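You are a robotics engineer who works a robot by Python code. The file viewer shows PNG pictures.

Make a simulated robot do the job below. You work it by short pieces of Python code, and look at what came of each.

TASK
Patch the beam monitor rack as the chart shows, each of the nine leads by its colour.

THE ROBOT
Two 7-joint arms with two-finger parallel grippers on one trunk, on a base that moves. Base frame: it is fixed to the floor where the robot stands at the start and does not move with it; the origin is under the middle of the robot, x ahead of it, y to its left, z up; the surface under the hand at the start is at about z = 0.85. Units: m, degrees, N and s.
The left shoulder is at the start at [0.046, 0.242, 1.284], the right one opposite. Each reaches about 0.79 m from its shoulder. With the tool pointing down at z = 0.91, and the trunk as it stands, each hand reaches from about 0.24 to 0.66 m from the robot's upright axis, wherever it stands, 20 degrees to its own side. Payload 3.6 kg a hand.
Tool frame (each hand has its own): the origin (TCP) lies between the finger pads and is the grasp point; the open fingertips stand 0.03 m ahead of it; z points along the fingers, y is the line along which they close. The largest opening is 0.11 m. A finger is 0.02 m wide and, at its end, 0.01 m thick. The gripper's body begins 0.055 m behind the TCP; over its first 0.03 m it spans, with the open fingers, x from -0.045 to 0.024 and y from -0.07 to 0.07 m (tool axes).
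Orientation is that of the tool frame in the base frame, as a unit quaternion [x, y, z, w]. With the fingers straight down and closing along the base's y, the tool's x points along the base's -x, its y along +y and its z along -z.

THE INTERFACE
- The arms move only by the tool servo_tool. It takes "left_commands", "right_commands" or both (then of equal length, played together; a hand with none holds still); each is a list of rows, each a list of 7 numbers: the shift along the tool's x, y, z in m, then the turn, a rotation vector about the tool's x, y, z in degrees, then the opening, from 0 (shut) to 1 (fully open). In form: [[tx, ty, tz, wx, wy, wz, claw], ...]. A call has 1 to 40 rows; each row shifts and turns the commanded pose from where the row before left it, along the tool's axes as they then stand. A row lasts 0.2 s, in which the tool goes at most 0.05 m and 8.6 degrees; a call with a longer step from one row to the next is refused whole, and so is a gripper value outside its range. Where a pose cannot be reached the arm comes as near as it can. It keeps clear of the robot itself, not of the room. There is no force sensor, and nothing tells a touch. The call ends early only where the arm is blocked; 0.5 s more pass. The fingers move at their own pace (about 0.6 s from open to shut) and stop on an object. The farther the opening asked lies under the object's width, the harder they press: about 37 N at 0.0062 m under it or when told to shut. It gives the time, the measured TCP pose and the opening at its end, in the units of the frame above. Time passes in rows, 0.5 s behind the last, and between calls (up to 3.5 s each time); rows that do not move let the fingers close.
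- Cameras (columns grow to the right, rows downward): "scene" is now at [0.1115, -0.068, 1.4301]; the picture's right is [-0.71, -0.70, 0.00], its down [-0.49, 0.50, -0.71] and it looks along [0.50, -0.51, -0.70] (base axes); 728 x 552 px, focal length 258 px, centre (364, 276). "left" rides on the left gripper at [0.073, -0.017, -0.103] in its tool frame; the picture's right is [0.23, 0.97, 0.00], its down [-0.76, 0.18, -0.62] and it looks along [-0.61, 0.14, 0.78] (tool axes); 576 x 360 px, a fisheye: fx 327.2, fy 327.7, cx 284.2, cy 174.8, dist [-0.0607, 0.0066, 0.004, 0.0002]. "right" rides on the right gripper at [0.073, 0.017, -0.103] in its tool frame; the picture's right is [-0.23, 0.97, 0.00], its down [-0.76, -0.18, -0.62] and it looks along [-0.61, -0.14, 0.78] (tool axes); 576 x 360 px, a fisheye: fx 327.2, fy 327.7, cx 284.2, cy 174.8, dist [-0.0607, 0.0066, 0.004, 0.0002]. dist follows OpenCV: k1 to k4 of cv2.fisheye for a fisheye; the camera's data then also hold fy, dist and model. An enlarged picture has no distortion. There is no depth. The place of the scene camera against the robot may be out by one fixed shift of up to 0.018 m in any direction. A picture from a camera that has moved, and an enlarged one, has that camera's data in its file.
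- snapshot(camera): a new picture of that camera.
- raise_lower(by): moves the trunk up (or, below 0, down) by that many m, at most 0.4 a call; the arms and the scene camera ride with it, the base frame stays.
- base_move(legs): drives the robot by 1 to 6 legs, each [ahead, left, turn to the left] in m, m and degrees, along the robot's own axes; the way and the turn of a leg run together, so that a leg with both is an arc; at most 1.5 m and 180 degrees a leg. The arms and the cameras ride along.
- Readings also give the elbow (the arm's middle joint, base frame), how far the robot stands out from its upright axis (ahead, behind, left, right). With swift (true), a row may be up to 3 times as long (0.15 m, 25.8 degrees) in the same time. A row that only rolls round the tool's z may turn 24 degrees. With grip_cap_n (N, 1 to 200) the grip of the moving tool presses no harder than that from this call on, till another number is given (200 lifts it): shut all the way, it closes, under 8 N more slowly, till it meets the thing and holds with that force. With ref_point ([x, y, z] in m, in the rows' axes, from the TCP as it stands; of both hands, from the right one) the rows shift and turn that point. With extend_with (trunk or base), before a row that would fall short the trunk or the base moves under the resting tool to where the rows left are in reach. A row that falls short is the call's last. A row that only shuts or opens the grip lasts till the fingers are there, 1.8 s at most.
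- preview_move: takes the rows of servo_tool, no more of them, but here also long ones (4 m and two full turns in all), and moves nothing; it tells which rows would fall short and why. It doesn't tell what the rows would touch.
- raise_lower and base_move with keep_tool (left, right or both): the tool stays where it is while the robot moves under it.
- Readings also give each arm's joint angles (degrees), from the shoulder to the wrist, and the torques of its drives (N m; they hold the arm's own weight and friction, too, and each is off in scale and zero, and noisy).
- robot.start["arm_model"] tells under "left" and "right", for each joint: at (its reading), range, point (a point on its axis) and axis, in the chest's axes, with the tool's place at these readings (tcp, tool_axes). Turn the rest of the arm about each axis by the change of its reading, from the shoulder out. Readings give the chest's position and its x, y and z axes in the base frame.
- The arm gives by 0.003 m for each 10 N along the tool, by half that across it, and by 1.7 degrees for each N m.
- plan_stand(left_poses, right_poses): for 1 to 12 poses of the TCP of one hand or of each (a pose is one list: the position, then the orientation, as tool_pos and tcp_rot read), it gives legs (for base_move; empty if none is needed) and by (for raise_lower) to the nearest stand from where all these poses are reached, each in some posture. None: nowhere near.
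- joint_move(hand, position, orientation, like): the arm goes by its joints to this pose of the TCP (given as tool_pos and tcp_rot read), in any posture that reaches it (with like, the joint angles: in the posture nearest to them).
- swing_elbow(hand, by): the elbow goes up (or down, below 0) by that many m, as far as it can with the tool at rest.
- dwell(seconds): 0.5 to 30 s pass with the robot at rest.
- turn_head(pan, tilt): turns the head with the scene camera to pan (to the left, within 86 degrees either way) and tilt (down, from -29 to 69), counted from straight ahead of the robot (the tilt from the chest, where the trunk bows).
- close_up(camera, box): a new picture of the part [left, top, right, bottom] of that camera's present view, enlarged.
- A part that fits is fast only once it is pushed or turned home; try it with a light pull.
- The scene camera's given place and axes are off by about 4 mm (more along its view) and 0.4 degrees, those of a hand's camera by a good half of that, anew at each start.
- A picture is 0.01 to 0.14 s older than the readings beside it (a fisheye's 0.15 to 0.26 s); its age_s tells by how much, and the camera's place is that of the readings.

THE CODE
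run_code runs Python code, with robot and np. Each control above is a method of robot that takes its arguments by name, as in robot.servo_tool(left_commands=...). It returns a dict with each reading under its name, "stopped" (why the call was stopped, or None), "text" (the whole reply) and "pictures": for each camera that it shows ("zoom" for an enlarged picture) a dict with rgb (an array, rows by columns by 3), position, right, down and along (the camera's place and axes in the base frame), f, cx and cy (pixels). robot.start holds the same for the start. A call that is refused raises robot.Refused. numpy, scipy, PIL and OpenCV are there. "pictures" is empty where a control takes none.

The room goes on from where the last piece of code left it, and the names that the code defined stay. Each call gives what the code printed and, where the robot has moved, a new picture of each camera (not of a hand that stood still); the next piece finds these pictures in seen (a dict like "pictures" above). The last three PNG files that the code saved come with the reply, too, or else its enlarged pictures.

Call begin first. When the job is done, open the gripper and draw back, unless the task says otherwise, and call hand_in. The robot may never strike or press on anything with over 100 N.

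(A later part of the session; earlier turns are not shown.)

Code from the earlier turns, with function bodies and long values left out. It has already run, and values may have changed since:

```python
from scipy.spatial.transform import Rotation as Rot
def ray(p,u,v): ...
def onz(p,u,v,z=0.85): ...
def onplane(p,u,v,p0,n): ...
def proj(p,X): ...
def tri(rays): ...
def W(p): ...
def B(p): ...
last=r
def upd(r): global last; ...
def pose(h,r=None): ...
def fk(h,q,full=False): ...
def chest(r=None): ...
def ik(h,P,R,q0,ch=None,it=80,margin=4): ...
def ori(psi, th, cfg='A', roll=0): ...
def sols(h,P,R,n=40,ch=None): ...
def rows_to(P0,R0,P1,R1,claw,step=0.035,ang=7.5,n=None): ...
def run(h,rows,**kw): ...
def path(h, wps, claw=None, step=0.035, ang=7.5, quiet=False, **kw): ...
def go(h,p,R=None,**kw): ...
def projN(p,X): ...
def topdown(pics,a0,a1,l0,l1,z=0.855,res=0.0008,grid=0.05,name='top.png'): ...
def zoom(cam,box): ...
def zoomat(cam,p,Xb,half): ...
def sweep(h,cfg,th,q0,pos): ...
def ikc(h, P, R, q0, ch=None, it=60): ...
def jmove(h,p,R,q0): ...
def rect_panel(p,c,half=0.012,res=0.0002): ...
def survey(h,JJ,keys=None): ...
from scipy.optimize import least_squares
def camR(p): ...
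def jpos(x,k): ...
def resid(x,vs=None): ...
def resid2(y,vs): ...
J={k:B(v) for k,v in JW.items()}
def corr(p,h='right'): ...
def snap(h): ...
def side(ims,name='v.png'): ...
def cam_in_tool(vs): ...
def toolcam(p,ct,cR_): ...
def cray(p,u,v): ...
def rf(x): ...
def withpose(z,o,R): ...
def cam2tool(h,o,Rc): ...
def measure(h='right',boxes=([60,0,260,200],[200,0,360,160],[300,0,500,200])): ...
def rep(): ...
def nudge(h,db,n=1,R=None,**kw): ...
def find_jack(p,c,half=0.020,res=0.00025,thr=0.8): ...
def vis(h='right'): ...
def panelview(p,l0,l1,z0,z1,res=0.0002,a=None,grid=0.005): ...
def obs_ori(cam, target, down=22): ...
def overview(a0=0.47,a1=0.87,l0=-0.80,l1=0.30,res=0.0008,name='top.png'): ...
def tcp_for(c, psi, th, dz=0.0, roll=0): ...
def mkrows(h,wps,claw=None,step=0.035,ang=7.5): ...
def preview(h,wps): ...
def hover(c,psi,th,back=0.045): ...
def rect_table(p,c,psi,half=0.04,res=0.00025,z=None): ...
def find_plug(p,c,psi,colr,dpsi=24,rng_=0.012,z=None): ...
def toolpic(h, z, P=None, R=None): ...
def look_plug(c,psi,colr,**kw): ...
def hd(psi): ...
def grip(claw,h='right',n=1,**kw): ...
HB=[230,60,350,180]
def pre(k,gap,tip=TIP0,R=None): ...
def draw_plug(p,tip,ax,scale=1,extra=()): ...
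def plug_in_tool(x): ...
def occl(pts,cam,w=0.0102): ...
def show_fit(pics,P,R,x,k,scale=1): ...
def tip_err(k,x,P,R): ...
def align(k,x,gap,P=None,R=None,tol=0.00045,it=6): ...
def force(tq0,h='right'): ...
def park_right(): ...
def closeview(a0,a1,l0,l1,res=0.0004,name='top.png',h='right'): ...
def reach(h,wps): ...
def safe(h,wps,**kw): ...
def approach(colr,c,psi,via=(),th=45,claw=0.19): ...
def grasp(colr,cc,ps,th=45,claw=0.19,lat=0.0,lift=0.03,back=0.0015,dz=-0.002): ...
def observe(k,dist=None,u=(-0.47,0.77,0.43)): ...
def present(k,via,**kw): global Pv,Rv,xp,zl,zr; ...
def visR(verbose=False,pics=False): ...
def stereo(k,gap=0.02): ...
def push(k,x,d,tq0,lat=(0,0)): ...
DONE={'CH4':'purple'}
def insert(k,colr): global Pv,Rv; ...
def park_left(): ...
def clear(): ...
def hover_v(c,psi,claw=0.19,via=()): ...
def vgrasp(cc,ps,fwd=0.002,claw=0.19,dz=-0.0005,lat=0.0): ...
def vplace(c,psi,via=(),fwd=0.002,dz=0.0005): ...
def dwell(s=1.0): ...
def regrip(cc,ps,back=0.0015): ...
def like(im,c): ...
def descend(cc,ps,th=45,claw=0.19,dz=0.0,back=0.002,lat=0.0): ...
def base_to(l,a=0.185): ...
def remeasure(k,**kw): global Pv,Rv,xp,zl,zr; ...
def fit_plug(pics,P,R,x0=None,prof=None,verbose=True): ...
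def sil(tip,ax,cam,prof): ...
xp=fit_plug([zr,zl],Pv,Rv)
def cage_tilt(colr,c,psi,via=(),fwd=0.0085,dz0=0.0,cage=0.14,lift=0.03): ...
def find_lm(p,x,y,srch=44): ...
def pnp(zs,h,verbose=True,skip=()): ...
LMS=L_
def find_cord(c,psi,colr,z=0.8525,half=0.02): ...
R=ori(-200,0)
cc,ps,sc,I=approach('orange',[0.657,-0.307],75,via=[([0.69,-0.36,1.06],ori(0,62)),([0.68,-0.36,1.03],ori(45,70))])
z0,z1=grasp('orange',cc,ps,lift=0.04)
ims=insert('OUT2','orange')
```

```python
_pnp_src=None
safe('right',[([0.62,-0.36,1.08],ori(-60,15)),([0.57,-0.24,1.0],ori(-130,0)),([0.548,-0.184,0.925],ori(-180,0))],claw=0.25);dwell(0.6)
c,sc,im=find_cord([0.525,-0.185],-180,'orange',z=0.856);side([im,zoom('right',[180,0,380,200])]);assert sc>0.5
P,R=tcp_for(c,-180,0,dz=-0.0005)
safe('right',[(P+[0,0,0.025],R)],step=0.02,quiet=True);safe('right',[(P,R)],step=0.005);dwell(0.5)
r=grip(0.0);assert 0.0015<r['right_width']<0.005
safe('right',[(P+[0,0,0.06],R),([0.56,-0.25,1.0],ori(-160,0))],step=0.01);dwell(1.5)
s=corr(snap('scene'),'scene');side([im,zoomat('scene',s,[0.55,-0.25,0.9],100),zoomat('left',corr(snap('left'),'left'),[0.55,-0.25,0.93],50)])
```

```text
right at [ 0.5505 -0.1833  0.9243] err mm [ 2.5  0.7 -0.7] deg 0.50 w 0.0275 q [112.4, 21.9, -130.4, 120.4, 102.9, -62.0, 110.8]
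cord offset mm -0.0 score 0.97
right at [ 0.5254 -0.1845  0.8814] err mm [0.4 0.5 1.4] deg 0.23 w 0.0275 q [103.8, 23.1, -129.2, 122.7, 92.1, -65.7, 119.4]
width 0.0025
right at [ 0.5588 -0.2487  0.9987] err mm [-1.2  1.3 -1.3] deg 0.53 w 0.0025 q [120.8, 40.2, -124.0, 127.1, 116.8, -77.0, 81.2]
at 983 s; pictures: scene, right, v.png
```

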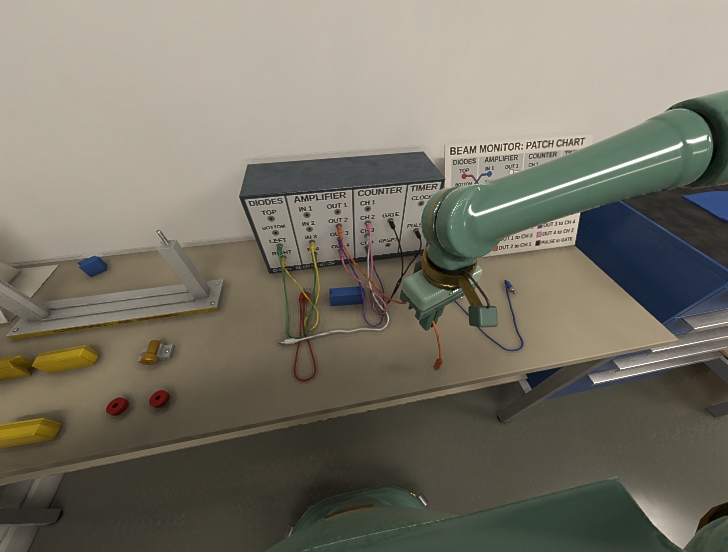

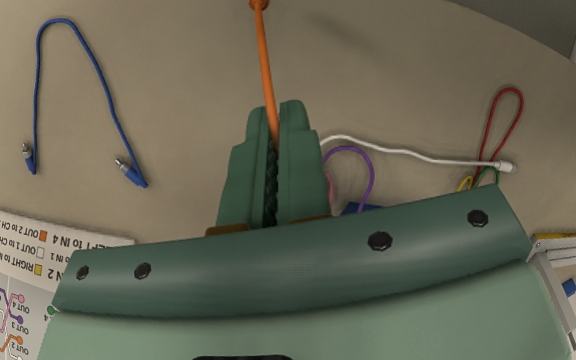

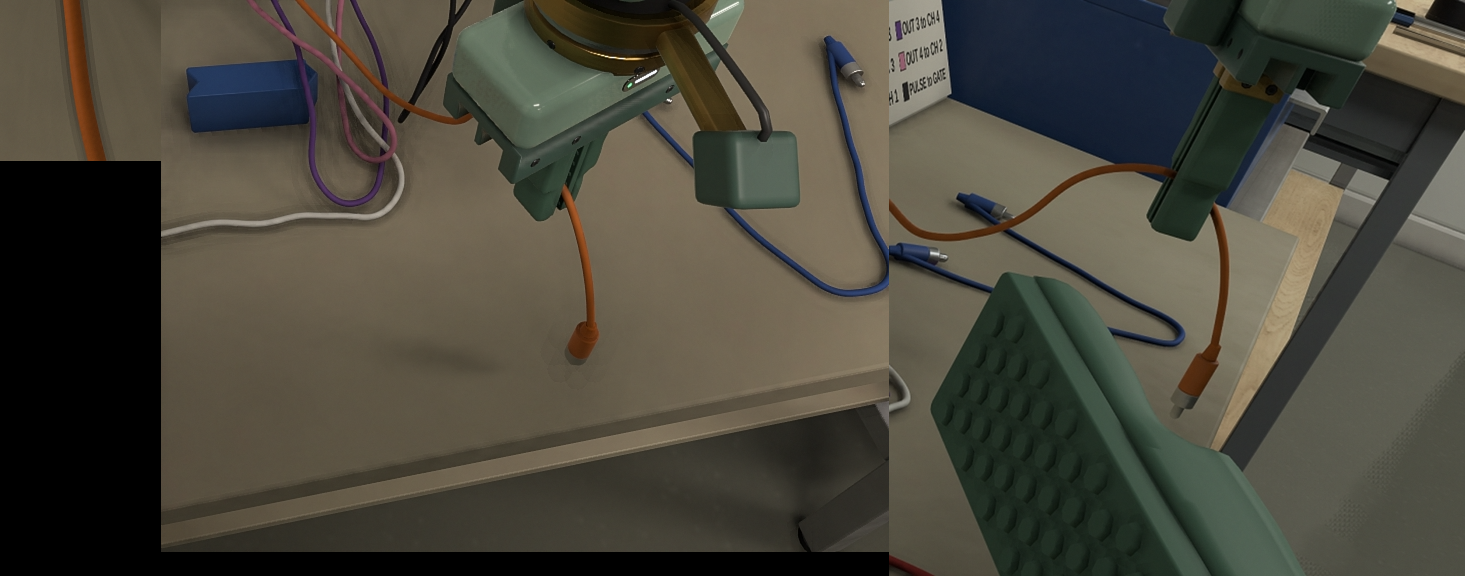

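```python
R=ori(-110,0)
safe('right',[([0.615,-0.35,1.01],ori(-125,0)),([0.648,-0.403,1.0],R)],step=0.008,ang=4);dwell(2)
safe('right',[([0.648,-0.403,0.96],R),([0.653,-0.39,0.93],R),([0.662,-0.365,0.89],R)],step=0.006);dwell(0.8)
z0=zoom('right',[150,0,400,200]);grip(0.2)
safe('right',[([0.662,-0.365,0.95],R),([0.63,-0.40,1.02],ori(-100,20))]);dwell(0.8)
side([z0,closeview(0.52,0.74,-0.56,-0.30,res=0.0005,name=None)])
```

```text
right at [ 0.6482 -0.4054  1.    ] err mm [ 0.2 -2.4  0. ] deg 0.15 w 0.0025 q [112.9, 59.4, -116.3, 105.3, 121.5, -90.6, -0.5]
right at [ 0.664  -0.3625  0.8906] err mm [2.  2.5 0.6] deg 0.13 w 0.0025 q [97.7, 49.0, -117.3, 97.6, 107.7, -74.9, -0.4]
width 0.0215
right at [ 0.6285 -0.4009  1.022 ] err mm [-1.5 -0.9  2. ] deg 0.54 w 0.0215 q [120.7, 49.7, -124.5, 110.3, 124.3, -106.5, 9.2]
at 1000 s; pictures: scene, right, v.png
```

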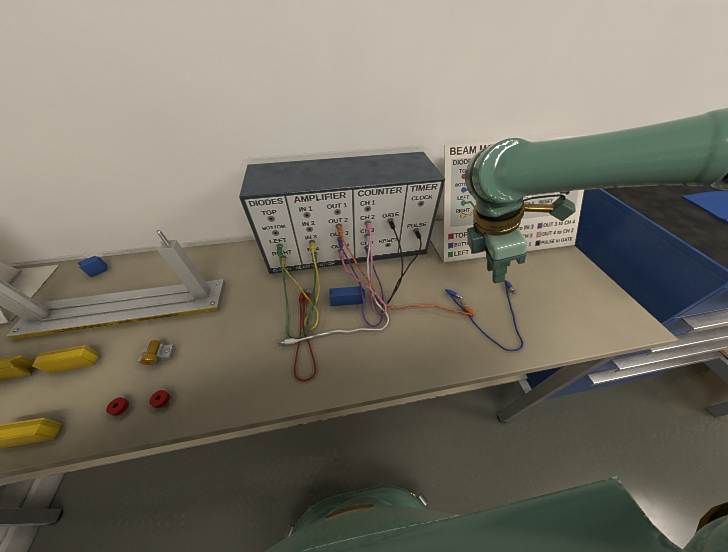

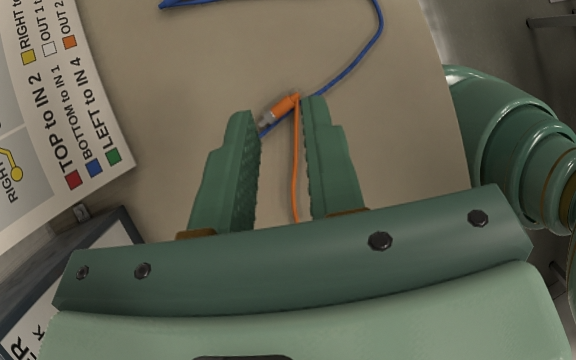

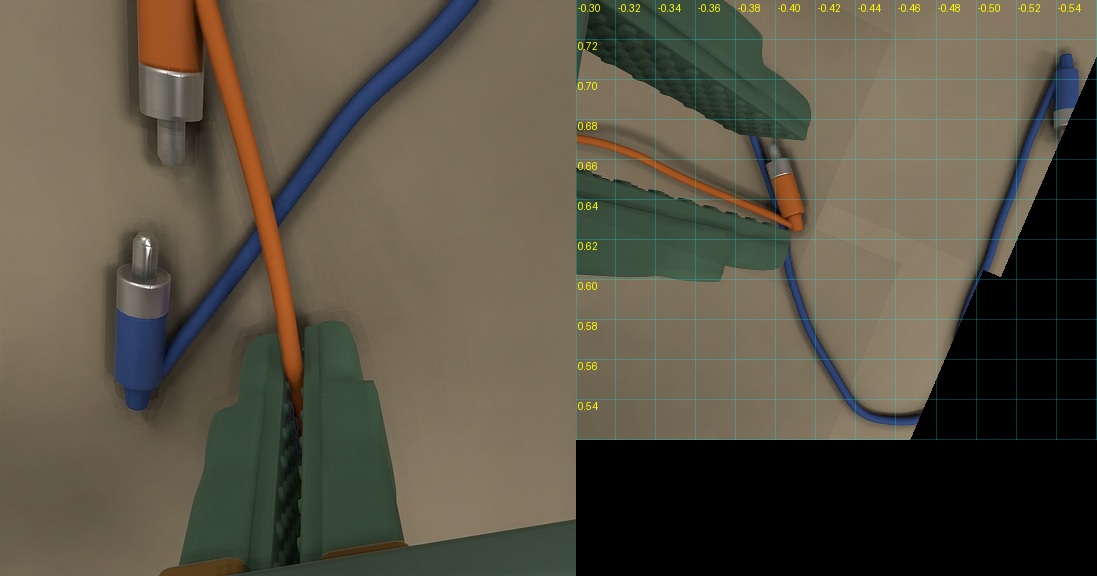

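```python
hover_v([0.643,-0.406],17,claw=0.14,via=[([0.63,-0.40,1.02],ori(-40,5))])
cc,ps,sc,I=look_plug([0.643,-0.406],17,'orange');side([I]);assert sc>0.55
P,R=tcp_for(cc+hd(ps)*0.0095,ps,0,0.012);safe('right',[(P,R)],step=0.01,quiet=True);dwell(0.6)
cc,ps2,sc,I2=look_plug(cc,ps,'orange')
P,R=tcp_for(cc+hd(ps)*0.0095,ps,0,0.0022);safe('right',[(P,R)],step=0.004);dwell(0.6);z0=zoom('right',HB)
r=grip(0.0);nudge('right',[0,0,0.015],n=3);dwell(0.6);side([I,z0,zoom('right',HB)]);print(last['right_width'])
```

```text
right at [ 0.6309 -0.4125  0.9146] err mm [-0.6 -2.9 -0.9] deg 0.18 w 0.0156 q [92.6, 62.1, -105.7, 105.4, 107.5, -85.4, -128.3]
orange centre [ 0.6397 -0.4054] heading 17.0 score 0.79
orange centre [ 0.6393 -0.4035] heading 15.0 score 0.51
right at [ 0.6481 -0.4014  0.8841] err mm [-0.3 -0.7  1.4] deg 0.12 w 0.0156 q [88.3, 57.0, -105.3, 99.2, 104.7, -81.4, -130.0]
width 0.0108
0.0108
at 1011 s; pictures: scene, right, v.png
```

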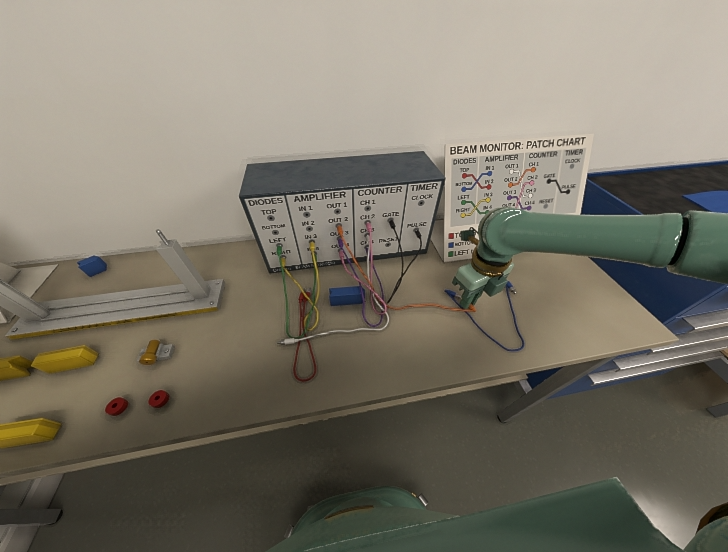

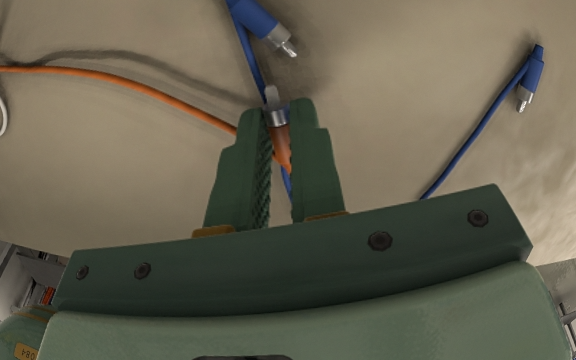

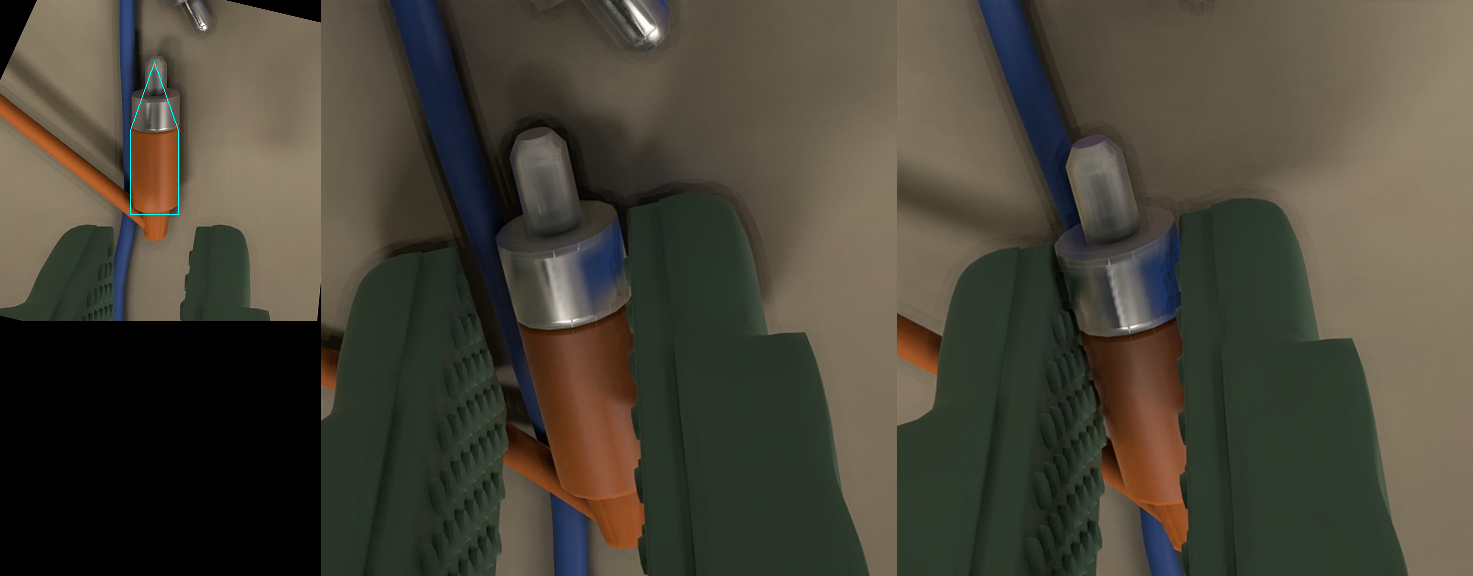

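```python
cc,ps,sc,I=cage_tilt('orange',[0.632,-0.445],-25,fwd=0.0095,dz0=0.0022,lift=0.005,cage=0.15)
side([I,zoom('right',HB)])
```

```text
width 0.0151
right at [ 0.6195 -0.4371  0.8791] err mm [1.8 1.2 0.5] deg 0.73 w 0.0162 q [74.8, 68.7, -110.6, 125.0, 32.7, -84.4, -44.7]
orange centre [ 0.6241 -0.4336] heading -48.0 score 0.84
at 1022 s; pictures: scene, right, v.png
```

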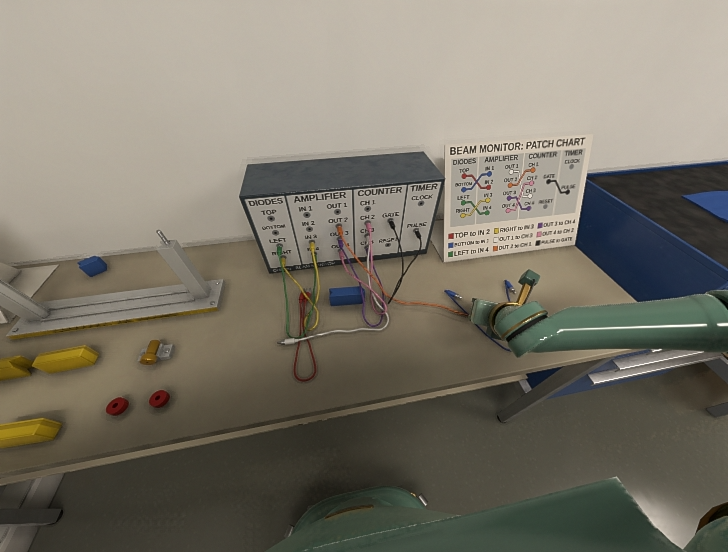

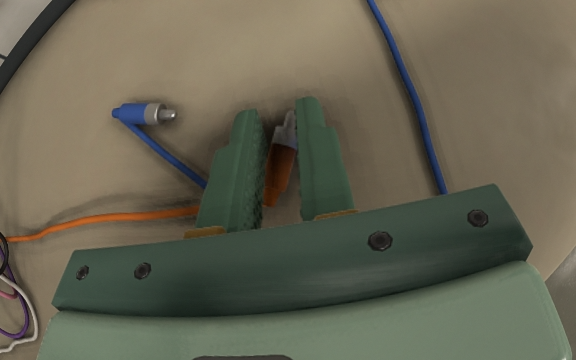

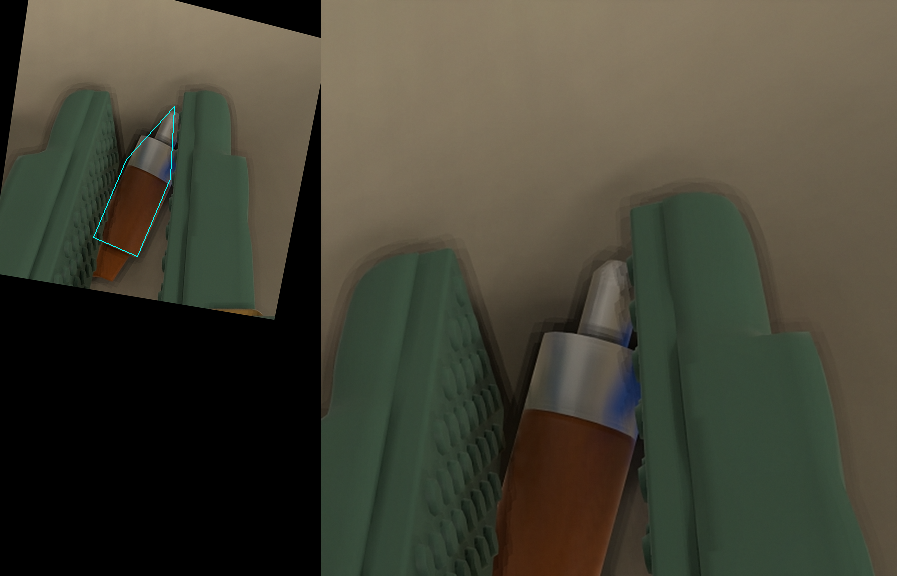

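```python
def follow(colr,cc,ps,n=3):
    for i in range(n):
        P,R=tcp_for(cc-hd(ps)*0.0015,ps,45,dz=0.0)
        safe('right',[(P,R)],ang=6,step=0.005,claw=0.17,quiet=True)
        c2,p2,sc,I=look_plug(cc,ps,colr,dpsi=35)
        d=np.linalg.norm(c2-cc);dp=abs(p2-ps);cc,ps=c2,p2
        if d<0.0025 and dp<8: break
    return cc,ps,sc,I
cc,ps,sc,I=follow('orange',cc,ps);side([I,zoom('right',HB)])
```

```text
orange centre [ 0.6188 -0.4266] heading -76.0 score 0.89
orange centre [ 0.6185 -0.4266] heading -77.0 score 0.84
at 1026 s; pictures: scene, right, v.png
```

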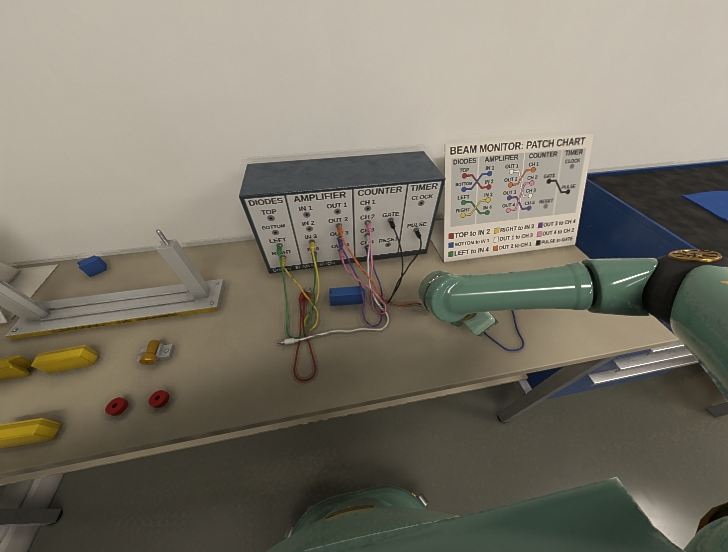

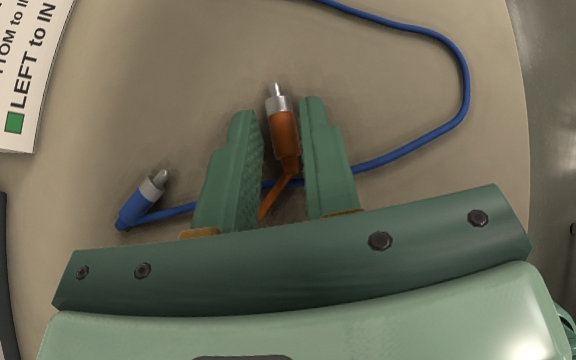

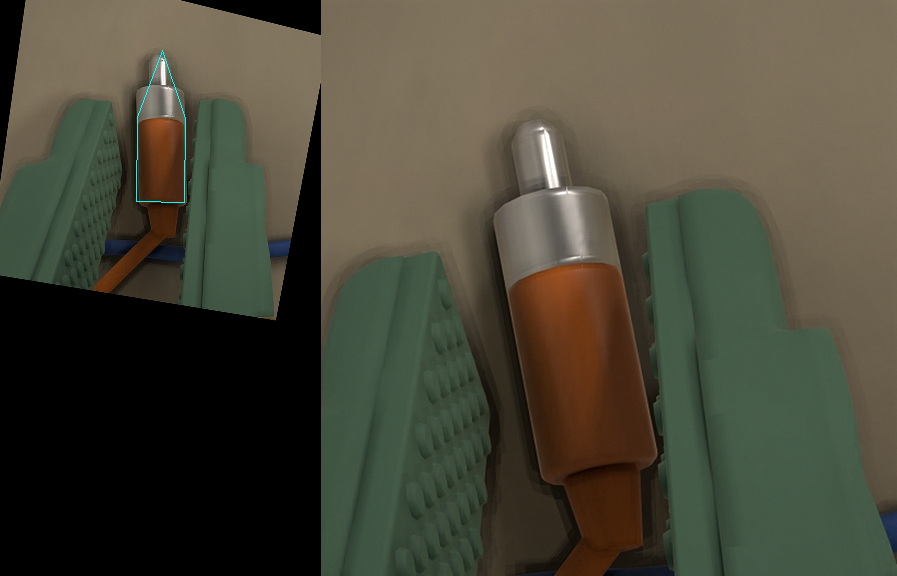

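```python
nudge('right',[0,0,-0.002]);dwell(0.5);r=grip(0.0);assert 0.0088<r['right_width']<0.0118
z1=zoom('right',HB);nudge('right',[0,0.012,0.03],n=4)
ims=present('CH1',[([0.63,-0.35,1.0],ori(-55,45)),([0.67,-0.25,1.08],ori(-10,45)),([0.72,-0.2,1.085],ori(0,45))],u=(-0.48,0.78,0.40),dist=0.42);side([z1]+ims)
```

```text
width 0.0104
right at [ 0.7856 -0.1979  1.0463] err mm [ 1.5 -0.3 -0.1] deg 0.40 w 0.0104 q [82.8, 31.0, -79.2, 102.5, 66.0, -96.0, -80.1]
right pnp ['TOP', 'IN1', 'IN2', 'OUT1', 'CH1', 'CLOCK'] + 21 lm; rms 0.95 max 4.7 shift [-2.1  0.6 -0.4]
left pnp ['OUT1', 'CH1', 'CLOCK'] + 15 lm; rms 0.89 max 4.2 shift [-2.1  3.   0.4]
plug in hand: along -1.22 lat -0.11 up -1.47 mm, pitch 0.2 yaw 0.1 deg [0.5  0.69]
(array([-0.0238, -0.0004, -0.0018]), array([ 1.    , -0.0047, -0.0002]))
at 1039 s; pictures: scene, right, left, v.png
```

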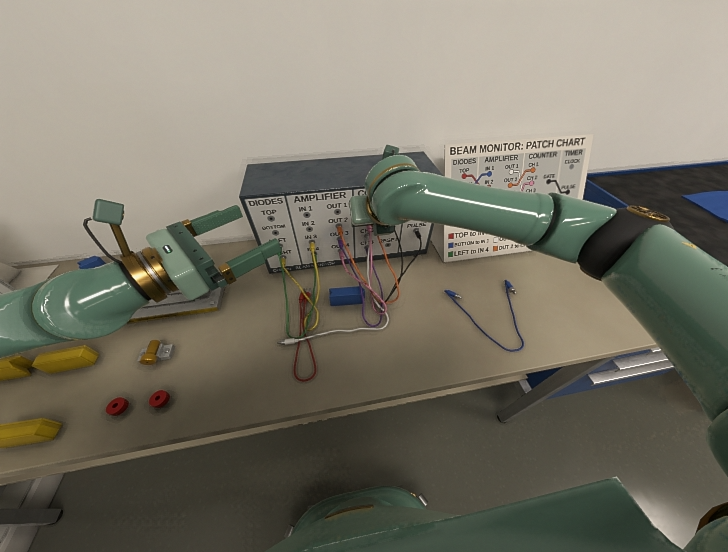

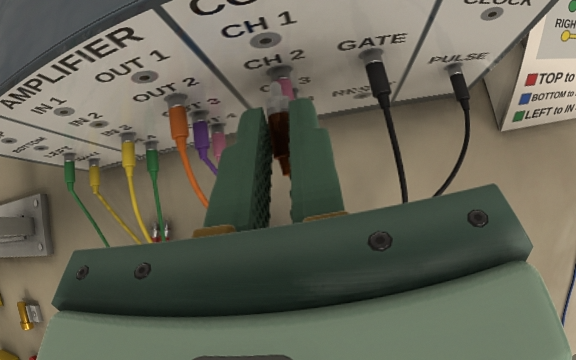

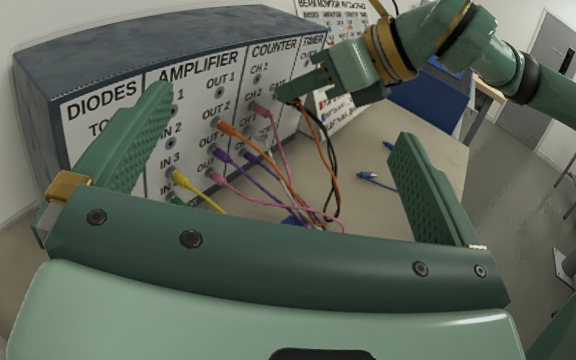

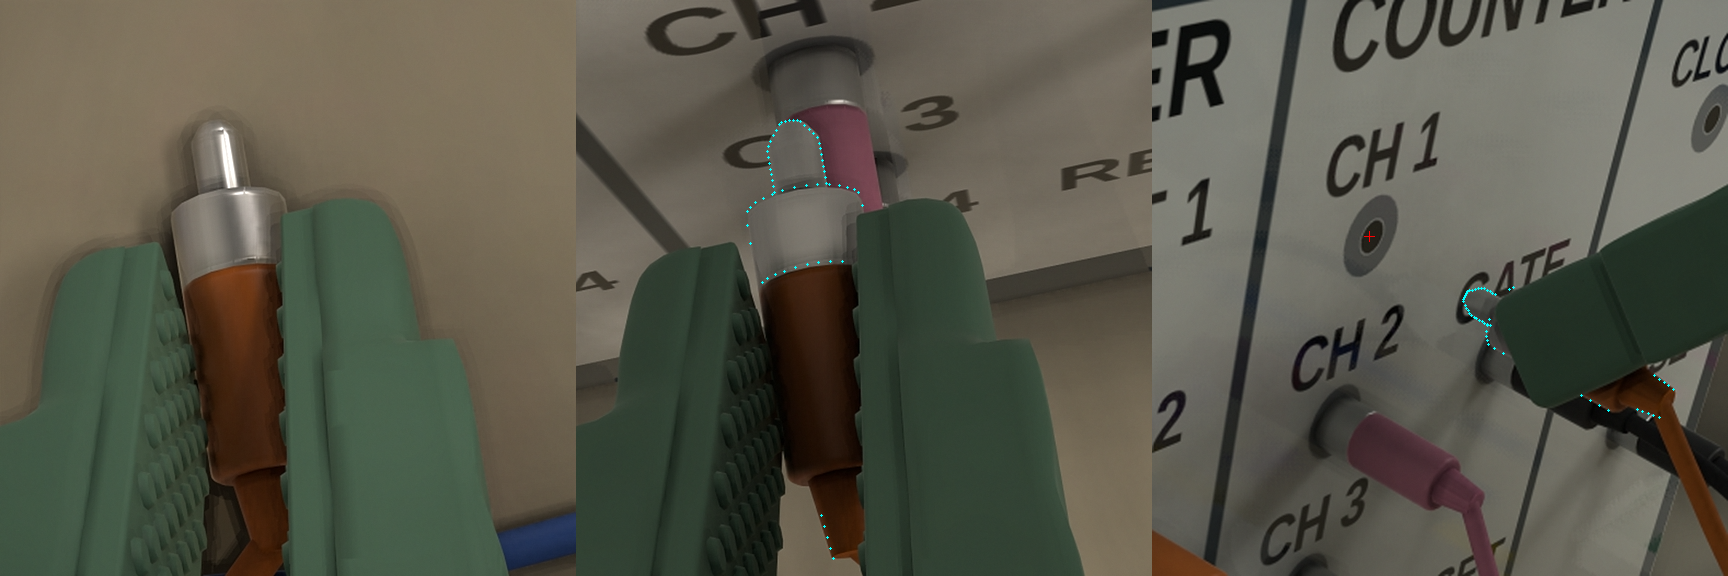

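```python
LMSG=0.00035
def pnp(zs,h,verbose=True,skip=()):
    o=zs[0]['position'];Rc=camR(zs[0]);obs=[]
    for k,c in J.items():
        if k in skip or k in DONE: continue
        fs=[(f[2]*z['f'],f[0]) for z in zs for f in [find_jack(z,c)] if f]
        if fs: obs.append((k,c,max(fs,key=lambda t:t[0])[1],0.00005))
    for x,y in LMS:
        fs=[(f[1],f[0],f[2]) for z in zs for f in [find_lm(z,x,y)] if f]
        if fs: b=max(fs,key=lambda t:t[0]);obs.append(('lm',b[2],b[1],LMSG))
    ds=[Rc.T@(W(m)-o)/np.linalg.norm(W(m)-o) for _,_,m,_ in obs]
    def f(x):
        R2=Rc@Rot.from_rotvec(x[3:]).as_matrix();out=[]
        for (k,c,m,sg),d in zip(obs,ds):
            e=R2.T@(W(c)-o-x[:3]);out+=list((e-d*(e@d))/sg)
        return np.r_[out,x[:3]/0.003,x[3:]/0.006]
    s=least_squares(f,np.zeros(6),loss='soft_l1',x_scale=1e-3)
    if verbose: print(h,'pnp',[k for k,*_ in obs if k!='lm'],'+',sum(k=='lm' for k,*_ in obs),'lm; rms %.2f max %.1f'%(np.sqrt((s.fun[:-6]**2).mean()),np.abs(s.fun[:-6]).max()),'shift',(B(s.x[:3])*1e3).round(1))
    return o+s.x[:3],Rc@Rot.from_rotvec(s.x[3:]).as_matrix(),[k for k,*_ in obs]
zr,zl,(Pv,Rv)=stereo('CH1');xp=fit_plug([zr,zl],Pv,Rv,x0=xp)
ims=insert('CH1','orange');side(ims[1:])
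clear();overview(l0=-0.6,l1=0.2,res=0.0007)
```

```text
right pnp ['TOP', 'BOTTOM', 'IN1', 'IN2', 'OUT1', 'CH1', 'CLOCK'] + 22 lm; rms 3.08 max 19.5 shift [-1.6  0.7 -0.2]
left pnp ['OUT1', 'CH1', 'CLOCK'] + 15 lm; rms 0.42 max 1.3 shift [-2.4  3.4 -0.5]
plug in hand: along -1.15 lat -0.20 up -1.87 mm, pitch 0.5 yaw 0.2 deg [0.52 0.69]
  tip mm [-23.53  -0.4   -2.06] axis l,z deg [-0.4  0.1]
  tip mm [-7.91 -0.35 -1.47] axis l,z deg [-0.4  0.2]
  tip mm [-8.34 -0.09 -0.07] axis l,z deg [-0.4  0.3]
  tip mm [-8.34 -0.09 -0.07] axis l,z deg [-0.4  0.3]
  tip mm [-2.48  0.52 -0.42] axis l,z deg [-0.4  0.3]
  tip mm [-3.09 -0.21 -0.03] axis l,z deg [-0.4  0.3]
  push 5.1 -> tip [ 1.3 -0.1  0.2] F [ 1.9 -0.4  1.8]
  push 4.0 -> tip [ 3.3 -0.1  0.2] F [4.7 0.1 2. ]
  push 4.0 -> tip [ 5.1 -0.1  0.2] F [9.3 0.4 4.1]
  push 3.0 -> tip [ 8.7 -0.2  0.2] F [7.6 1.2 2.8]
  push 3.0 -> tip [ 9.4 -0.2  0.1] F [12.4  2.1  3.1]
  push 2.5 -> tip [ 9.4 -0.2  0.1] F [18.5  1.8  3.8]
  push -9.3 -> tip [ 9.5 -0.1  0.1] F [-0.4  0.2  0.9]
  push -1.4 -> tip [ 9.5 -0.1  0.1] F [-2.7  0.4  2.5]
width 0.0203
at 1068 s; pictures: scene, right, left, v.png, top.png
```

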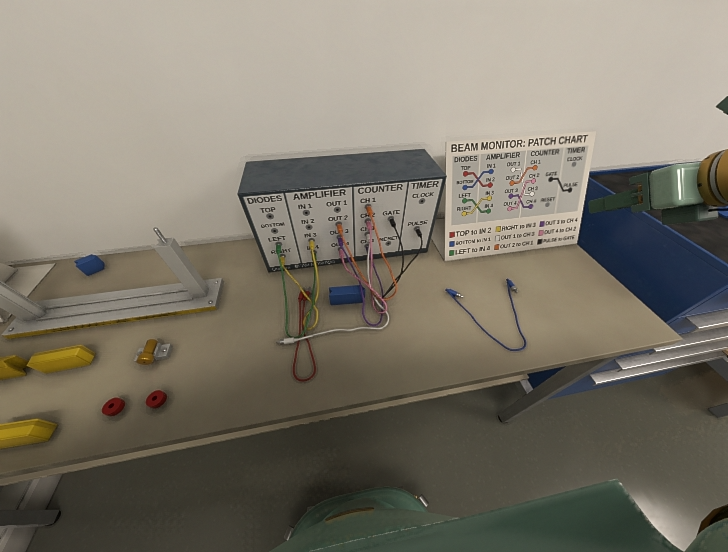

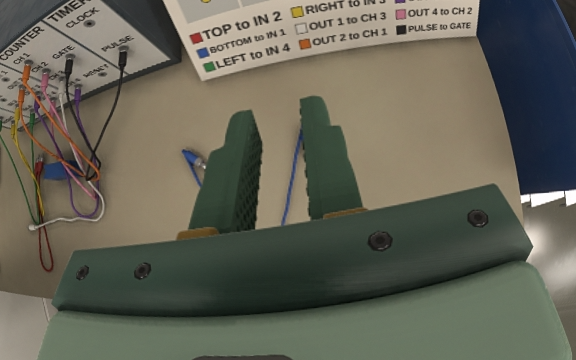

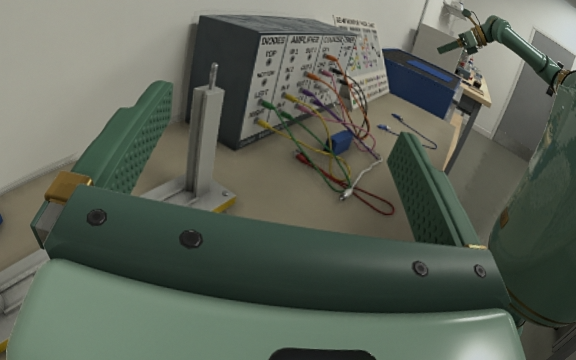

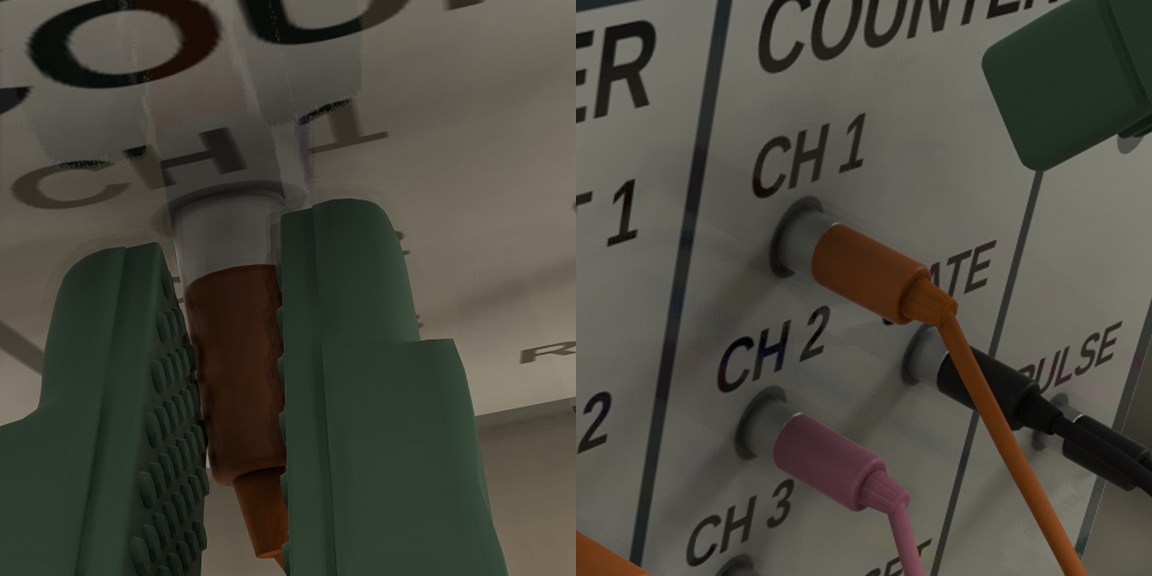

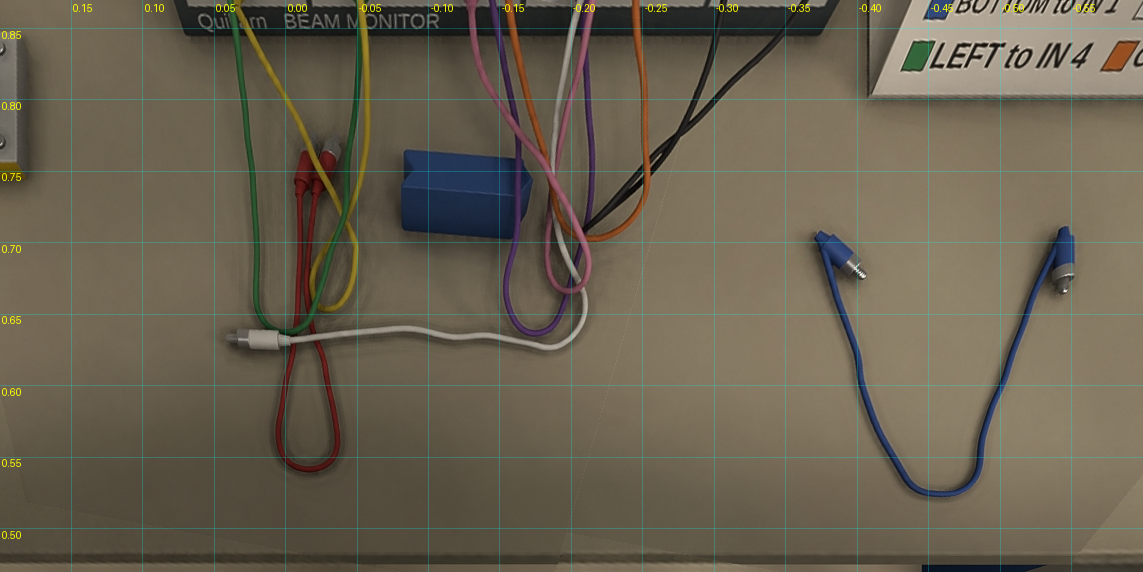

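```python
def pnp(zs,h,verbose=True,skip=()):
    o=zs[0]['position'];Rc=camR(zs[0]);obs=[]
    for k,c in J.items():
        if k in skip or k in DONE: continue
        fs=[(f[2]*z['f'],f[0]) for z in zs for f in [find_jack(z,c)] if f]
        if fs: obs.append((k,c,max(fs,key=lambda t:t[0])[1],0.00005))
    for x,y in LMS:
        fs=[(f[1],f[0],f[2]) for z in zs for f in [find_lm(z,x,y)] if f]
        if fs: b=max(fs,key=lambda t:t[0]);obs.append(('lm',b[2],b[1],LMSG))
    def f(x):
        R2=Rc@Rot.from_rotvec(x[3:]).as_matrix();out=[]
        for k,c,m,sg in obs:
            d=Rc.T@(W(m)-o);d/=np.linalg.norm(d);e=R2.T@(W(c)-o-x[:3]);out+=list((e-d*(e@d))/sg)
        return np.r_[out,x[:3]/0.003,x[3:]/0.006]
    s=least_squares(f,np.zeros(6),loss='soft_l1',x_scale=1e-3)
    bad=np.linalg.norm(s.fun[:-6].reshape(-1,3),axis=1)>4.5
    if bad.any(): obs=[b for b,x in zip(obs,bad) if not x];s=least_squares(f,s.x,loss='soft_l1',x_scale=1e-3)
    if verbose: print(h,'pnp',[k for k,*_ in obs if k!='lm'],'+',sum(k=='lm' for k,*_ in obs),'lm; rms %.2f max %.1f'%(np.sqrt((s.fun[:-6]**2).mean()),np.abs(s.fun[:-6]).max()),'shift',(B(s.x[:3])*1e3).round(1))
    return o+s.x[:3],Rc@Rot.from_rotvec(s.x[3:]).as_matrix(),[k for k,*_ in obs]
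safe('right',[([0.62,-0.3,1.08],ori(-50,15)),([0.63,-0.07,1.02],ori(-90,0)),([0.635,-0.058,0.92],ori(-90,0))],claw=0.17);dwell(0.6)
c,sc,im=find_cord([0.637,-0.075],-90,'white',z=0.855);side([im,zoom('right',[180,0,380,200])]);assert sc>0.4
P,R=tcp_for(c,-90,0,dz=-0.0005)
safe('right',[(P+[0,0,0.02],R)],step=0.02,quiet=True);safe('right',[(P,R)],step=0.005);dwell(0.5)
r=grip(0.0);assert 0.0015<r['right_width']<0.005
R2=ori(-75,0)
safe('right',[(P+[-0.015,0,0.02],R),([0.615,-0.02,0.905],R2),([0.615,-0.015,0.89],R2)],step=0.006);dwell(0.5);grip(0.17)
safe('right',[([0.615,-0.015,0.96],R2),([0.62,-0.1,1.06],ori(-40,20)),([0.66,-0.3,1.1],ori(0,45))]);dwell(0.5)
overview(l0=-0.25,l1=0.25,res=0.0006)
```

```text
right at [ 0.6365 -0.0575  0.9182] err mm [ 1.5  0.5 -1.8] deg 0.41 w 0.0188 q [81.7, 7.4, -91.6, 85.5, 107.7, -103.6, 20.7]
cord offset mm 4.5 score 0.93
right at [ 0.6401 -0.0757  0.8825] err mm [-1.4 -0.7  2.5] deg 0.12 w 0.0188 q [77.2, 10.1, -91.9, 84.8, 101.9, -99.8, 16.3]
width 0.0022
right at [ 0.6163 -0.016   0.8891] err mm [ 1.3 -1.  -0.9] deg 0.41 w 0.0021 q [77.0, 0.6, -91.6, 81.2, 102.8, -103.4, 8.3]
width 0.0181
right at [ 0.6584 -0.3021  1.0996] err mm [-1.6 -2.1 -0.4] deg 0.63 w 0.0181 q [77.2, 57.7, -64.2, 136.9, 81.7, -109.7, -73.4]
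at 1087 s; pictures: scene, right, v.png, top.png
```

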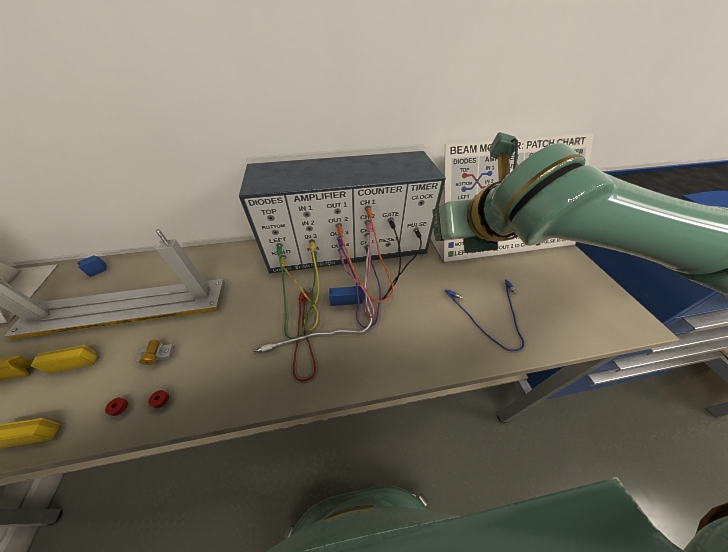

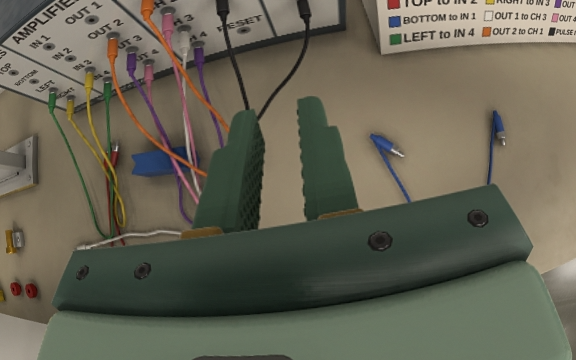

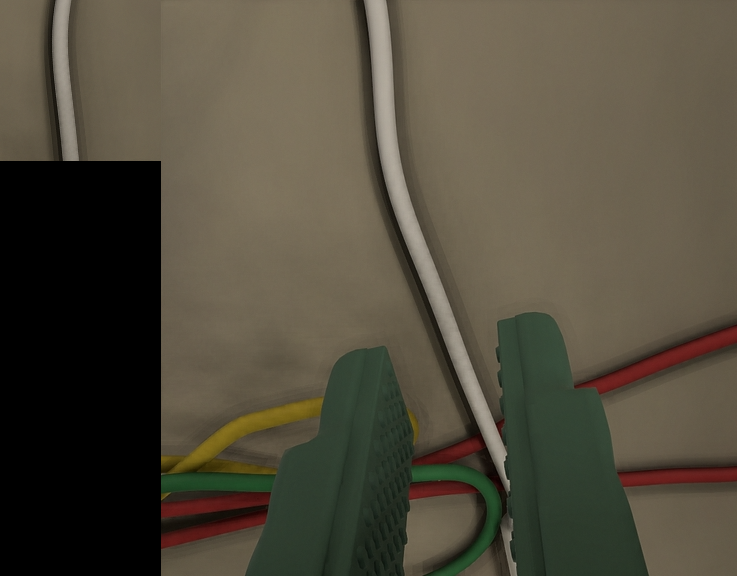

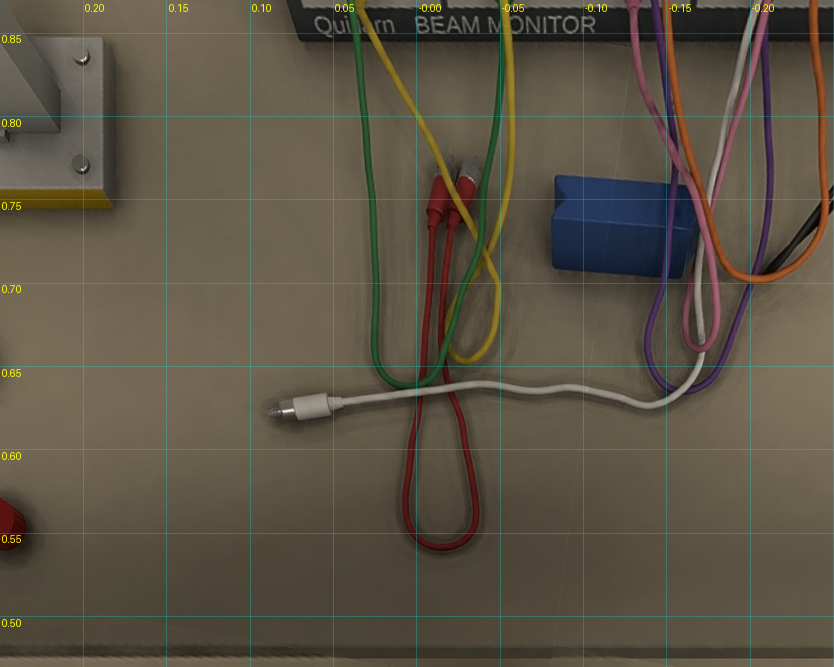

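```python
cc,ps,sc,I=approach('white',[0.626,0.063],97,via=[([0.68,-0.2,1.10],ori(0,60)),([0.66,-0.05,1.08],ori(50,70))])
side([I]);assert sc>0.55
z0,z1=grasp('white',cc,ps,lift=0.04)
ims=present('OUT1',[([0.63,0.02,1.03],ori(75,55)),([0.66,-0.04,1.08],ori(40,60)),([0.72,-0.11,1.085],ori(0,48))],u=(-0.48,0.78,0.40),dist=0.42);side([I]+ims)
```

```text
right at [0.6306 0.016  0.907 ] err mm [-1.  -1.3 -3.5] deg 0.50 w 0.0213 q [109.0, -2.9, -143.8, 86.3, 27.3, 21.8, -124.0]
white centre [0.6285 0.0631] heading 98.0 score 0.76
right at [0.6312 0.0481 0.8779] err mm [0.5 0.7 1.3] deg 0.15 w 0.0213 q [102.0, -7.0, -142.2, 77.4, 20.2, 22.1, -118.2]
width 0.0105
right at [ 0.7856 -0.1273  1.0477] err mm [ 1.4 -1.   1.3] deg 0.16 w 0.0105 q [108.3, 17.0, -111.3, 96.0, 73.5, -78.2, -64.9]
right pnp ['TOP', 'BOTTOM', 'IN1', 'IN2', 'OUT1', 'RESET', 'CLOCK'] + 22 lm; rms 0.53 max 1.9 shift [-2.2  1.8  0.1]
left pnp ['IN1', 'IN2', 'OUT1'] + 18 lm; rms 0.54 max 3.1 shift [-0.5  3.2  0.3]
plug in hand: along -0.66 lat -0.14 up -1.54 mm, pitch 0.7 yaw -0.7 deg [0.55 0.56]
(array([-0.0231, -0.0001,  0.0003]), array([0.9998, 0.0138, 0.0123]))
at 1108 s; pictures: scene, right, left, v.png
```

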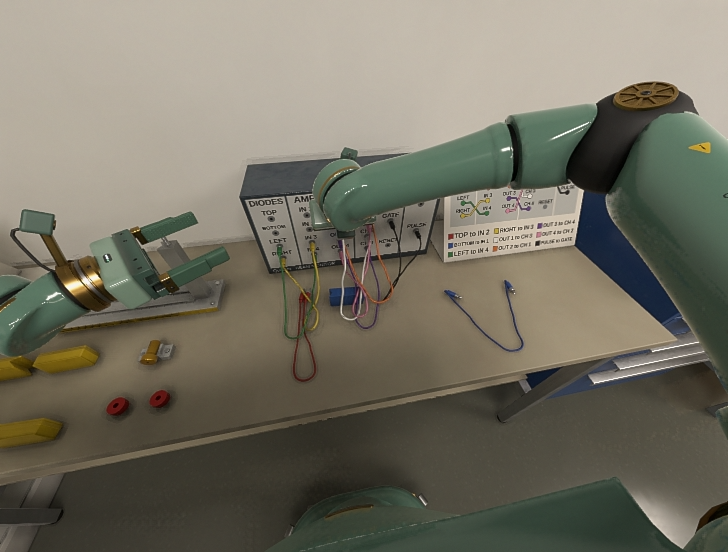

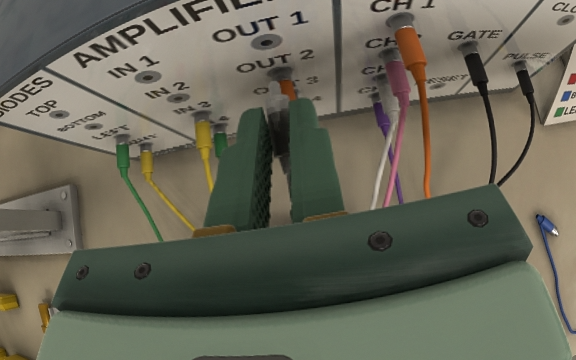

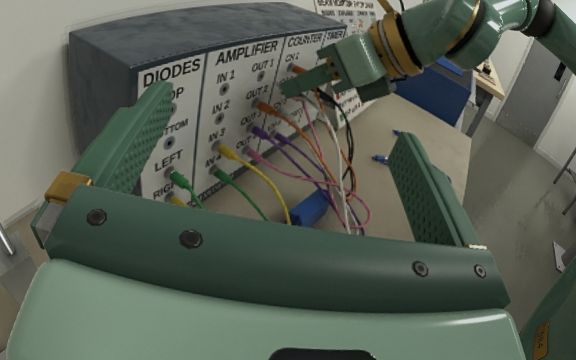

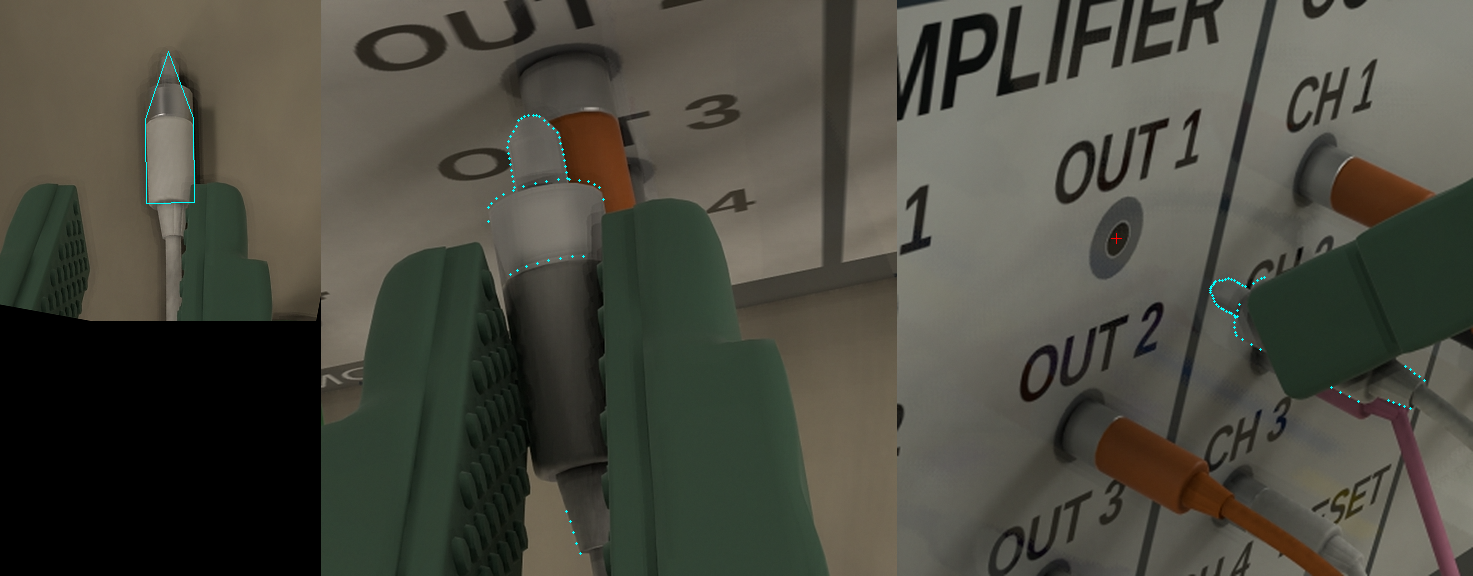

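```python
ims=insert('OUT1','white');side(ims[1:],'w.png')
park_left()
safe('right',[([0.70,-0.1,1.10],ori(0,40)),([0.60,-0.04,1.04],ori(-60,10)),([0.541,0.002,0.92],ori(-90,0))],claw=0.19);dwell(0.6)
c,sc,im=find_cord([0.542,-0.015],-90,'red');side([im,zoom('right',[180,0,380,200])]);print(c)
```

```text
tip mm [-23.1   -0.11   0.29] axis l,z deg [0.8 0.7]
  tip mm [-7.68  0.59  0.21] axis l,z deg [0.3 0.1]
  tip mm [-7.68  0.59  0.21] axis l,z deg [0.3 0.1]
  tip mm [-1.85  0.02  0.44] axis l,z deg [0.3 0.1]
  push 3.9 -> tip [1.  0.  0.7] F [ 0.4 -2.5  1.6]
  push 4.0 -> tip [2.8 0.  0.7] F [ 4.6 -2.5 -1.6]
  push 4.0 -> tip [ 5.  -0.   0.7] F [ 9.4 -1.  -1.2]
  push 3.0 -> tip [7.2 0.  0.6] F [ 8.  -1.2 -1.2]
  push 3.0 -> tip [9.3 0.1 0.6] F [10.4  0.5  0.8]
  push 2.5 -> tip [9.3 0.1 0.6] F [15.4  0.4  0.6]
  push -7.7 -> tip [9.4 0.1 0.6] F [ 1.  -2.8 -0.2]
  push -2.0 -> tip [9.3 0.1 0.6] F [-2.7 -2.9  1.2]
width 0.0206
right at [0.5421 0.0023 0.92  ] err mm [1.1 0.3 0. ] deg 0.52 w 0.0206 q [111.9, -10.8, -122.1, 96.4, 120.8, -64.4, 25.9]
cord offset mm 3.2 score 0.97
[ 0.5453 -0.015 ]
at 1134 s; pictures: scene, right, left, w.png, v.png
```

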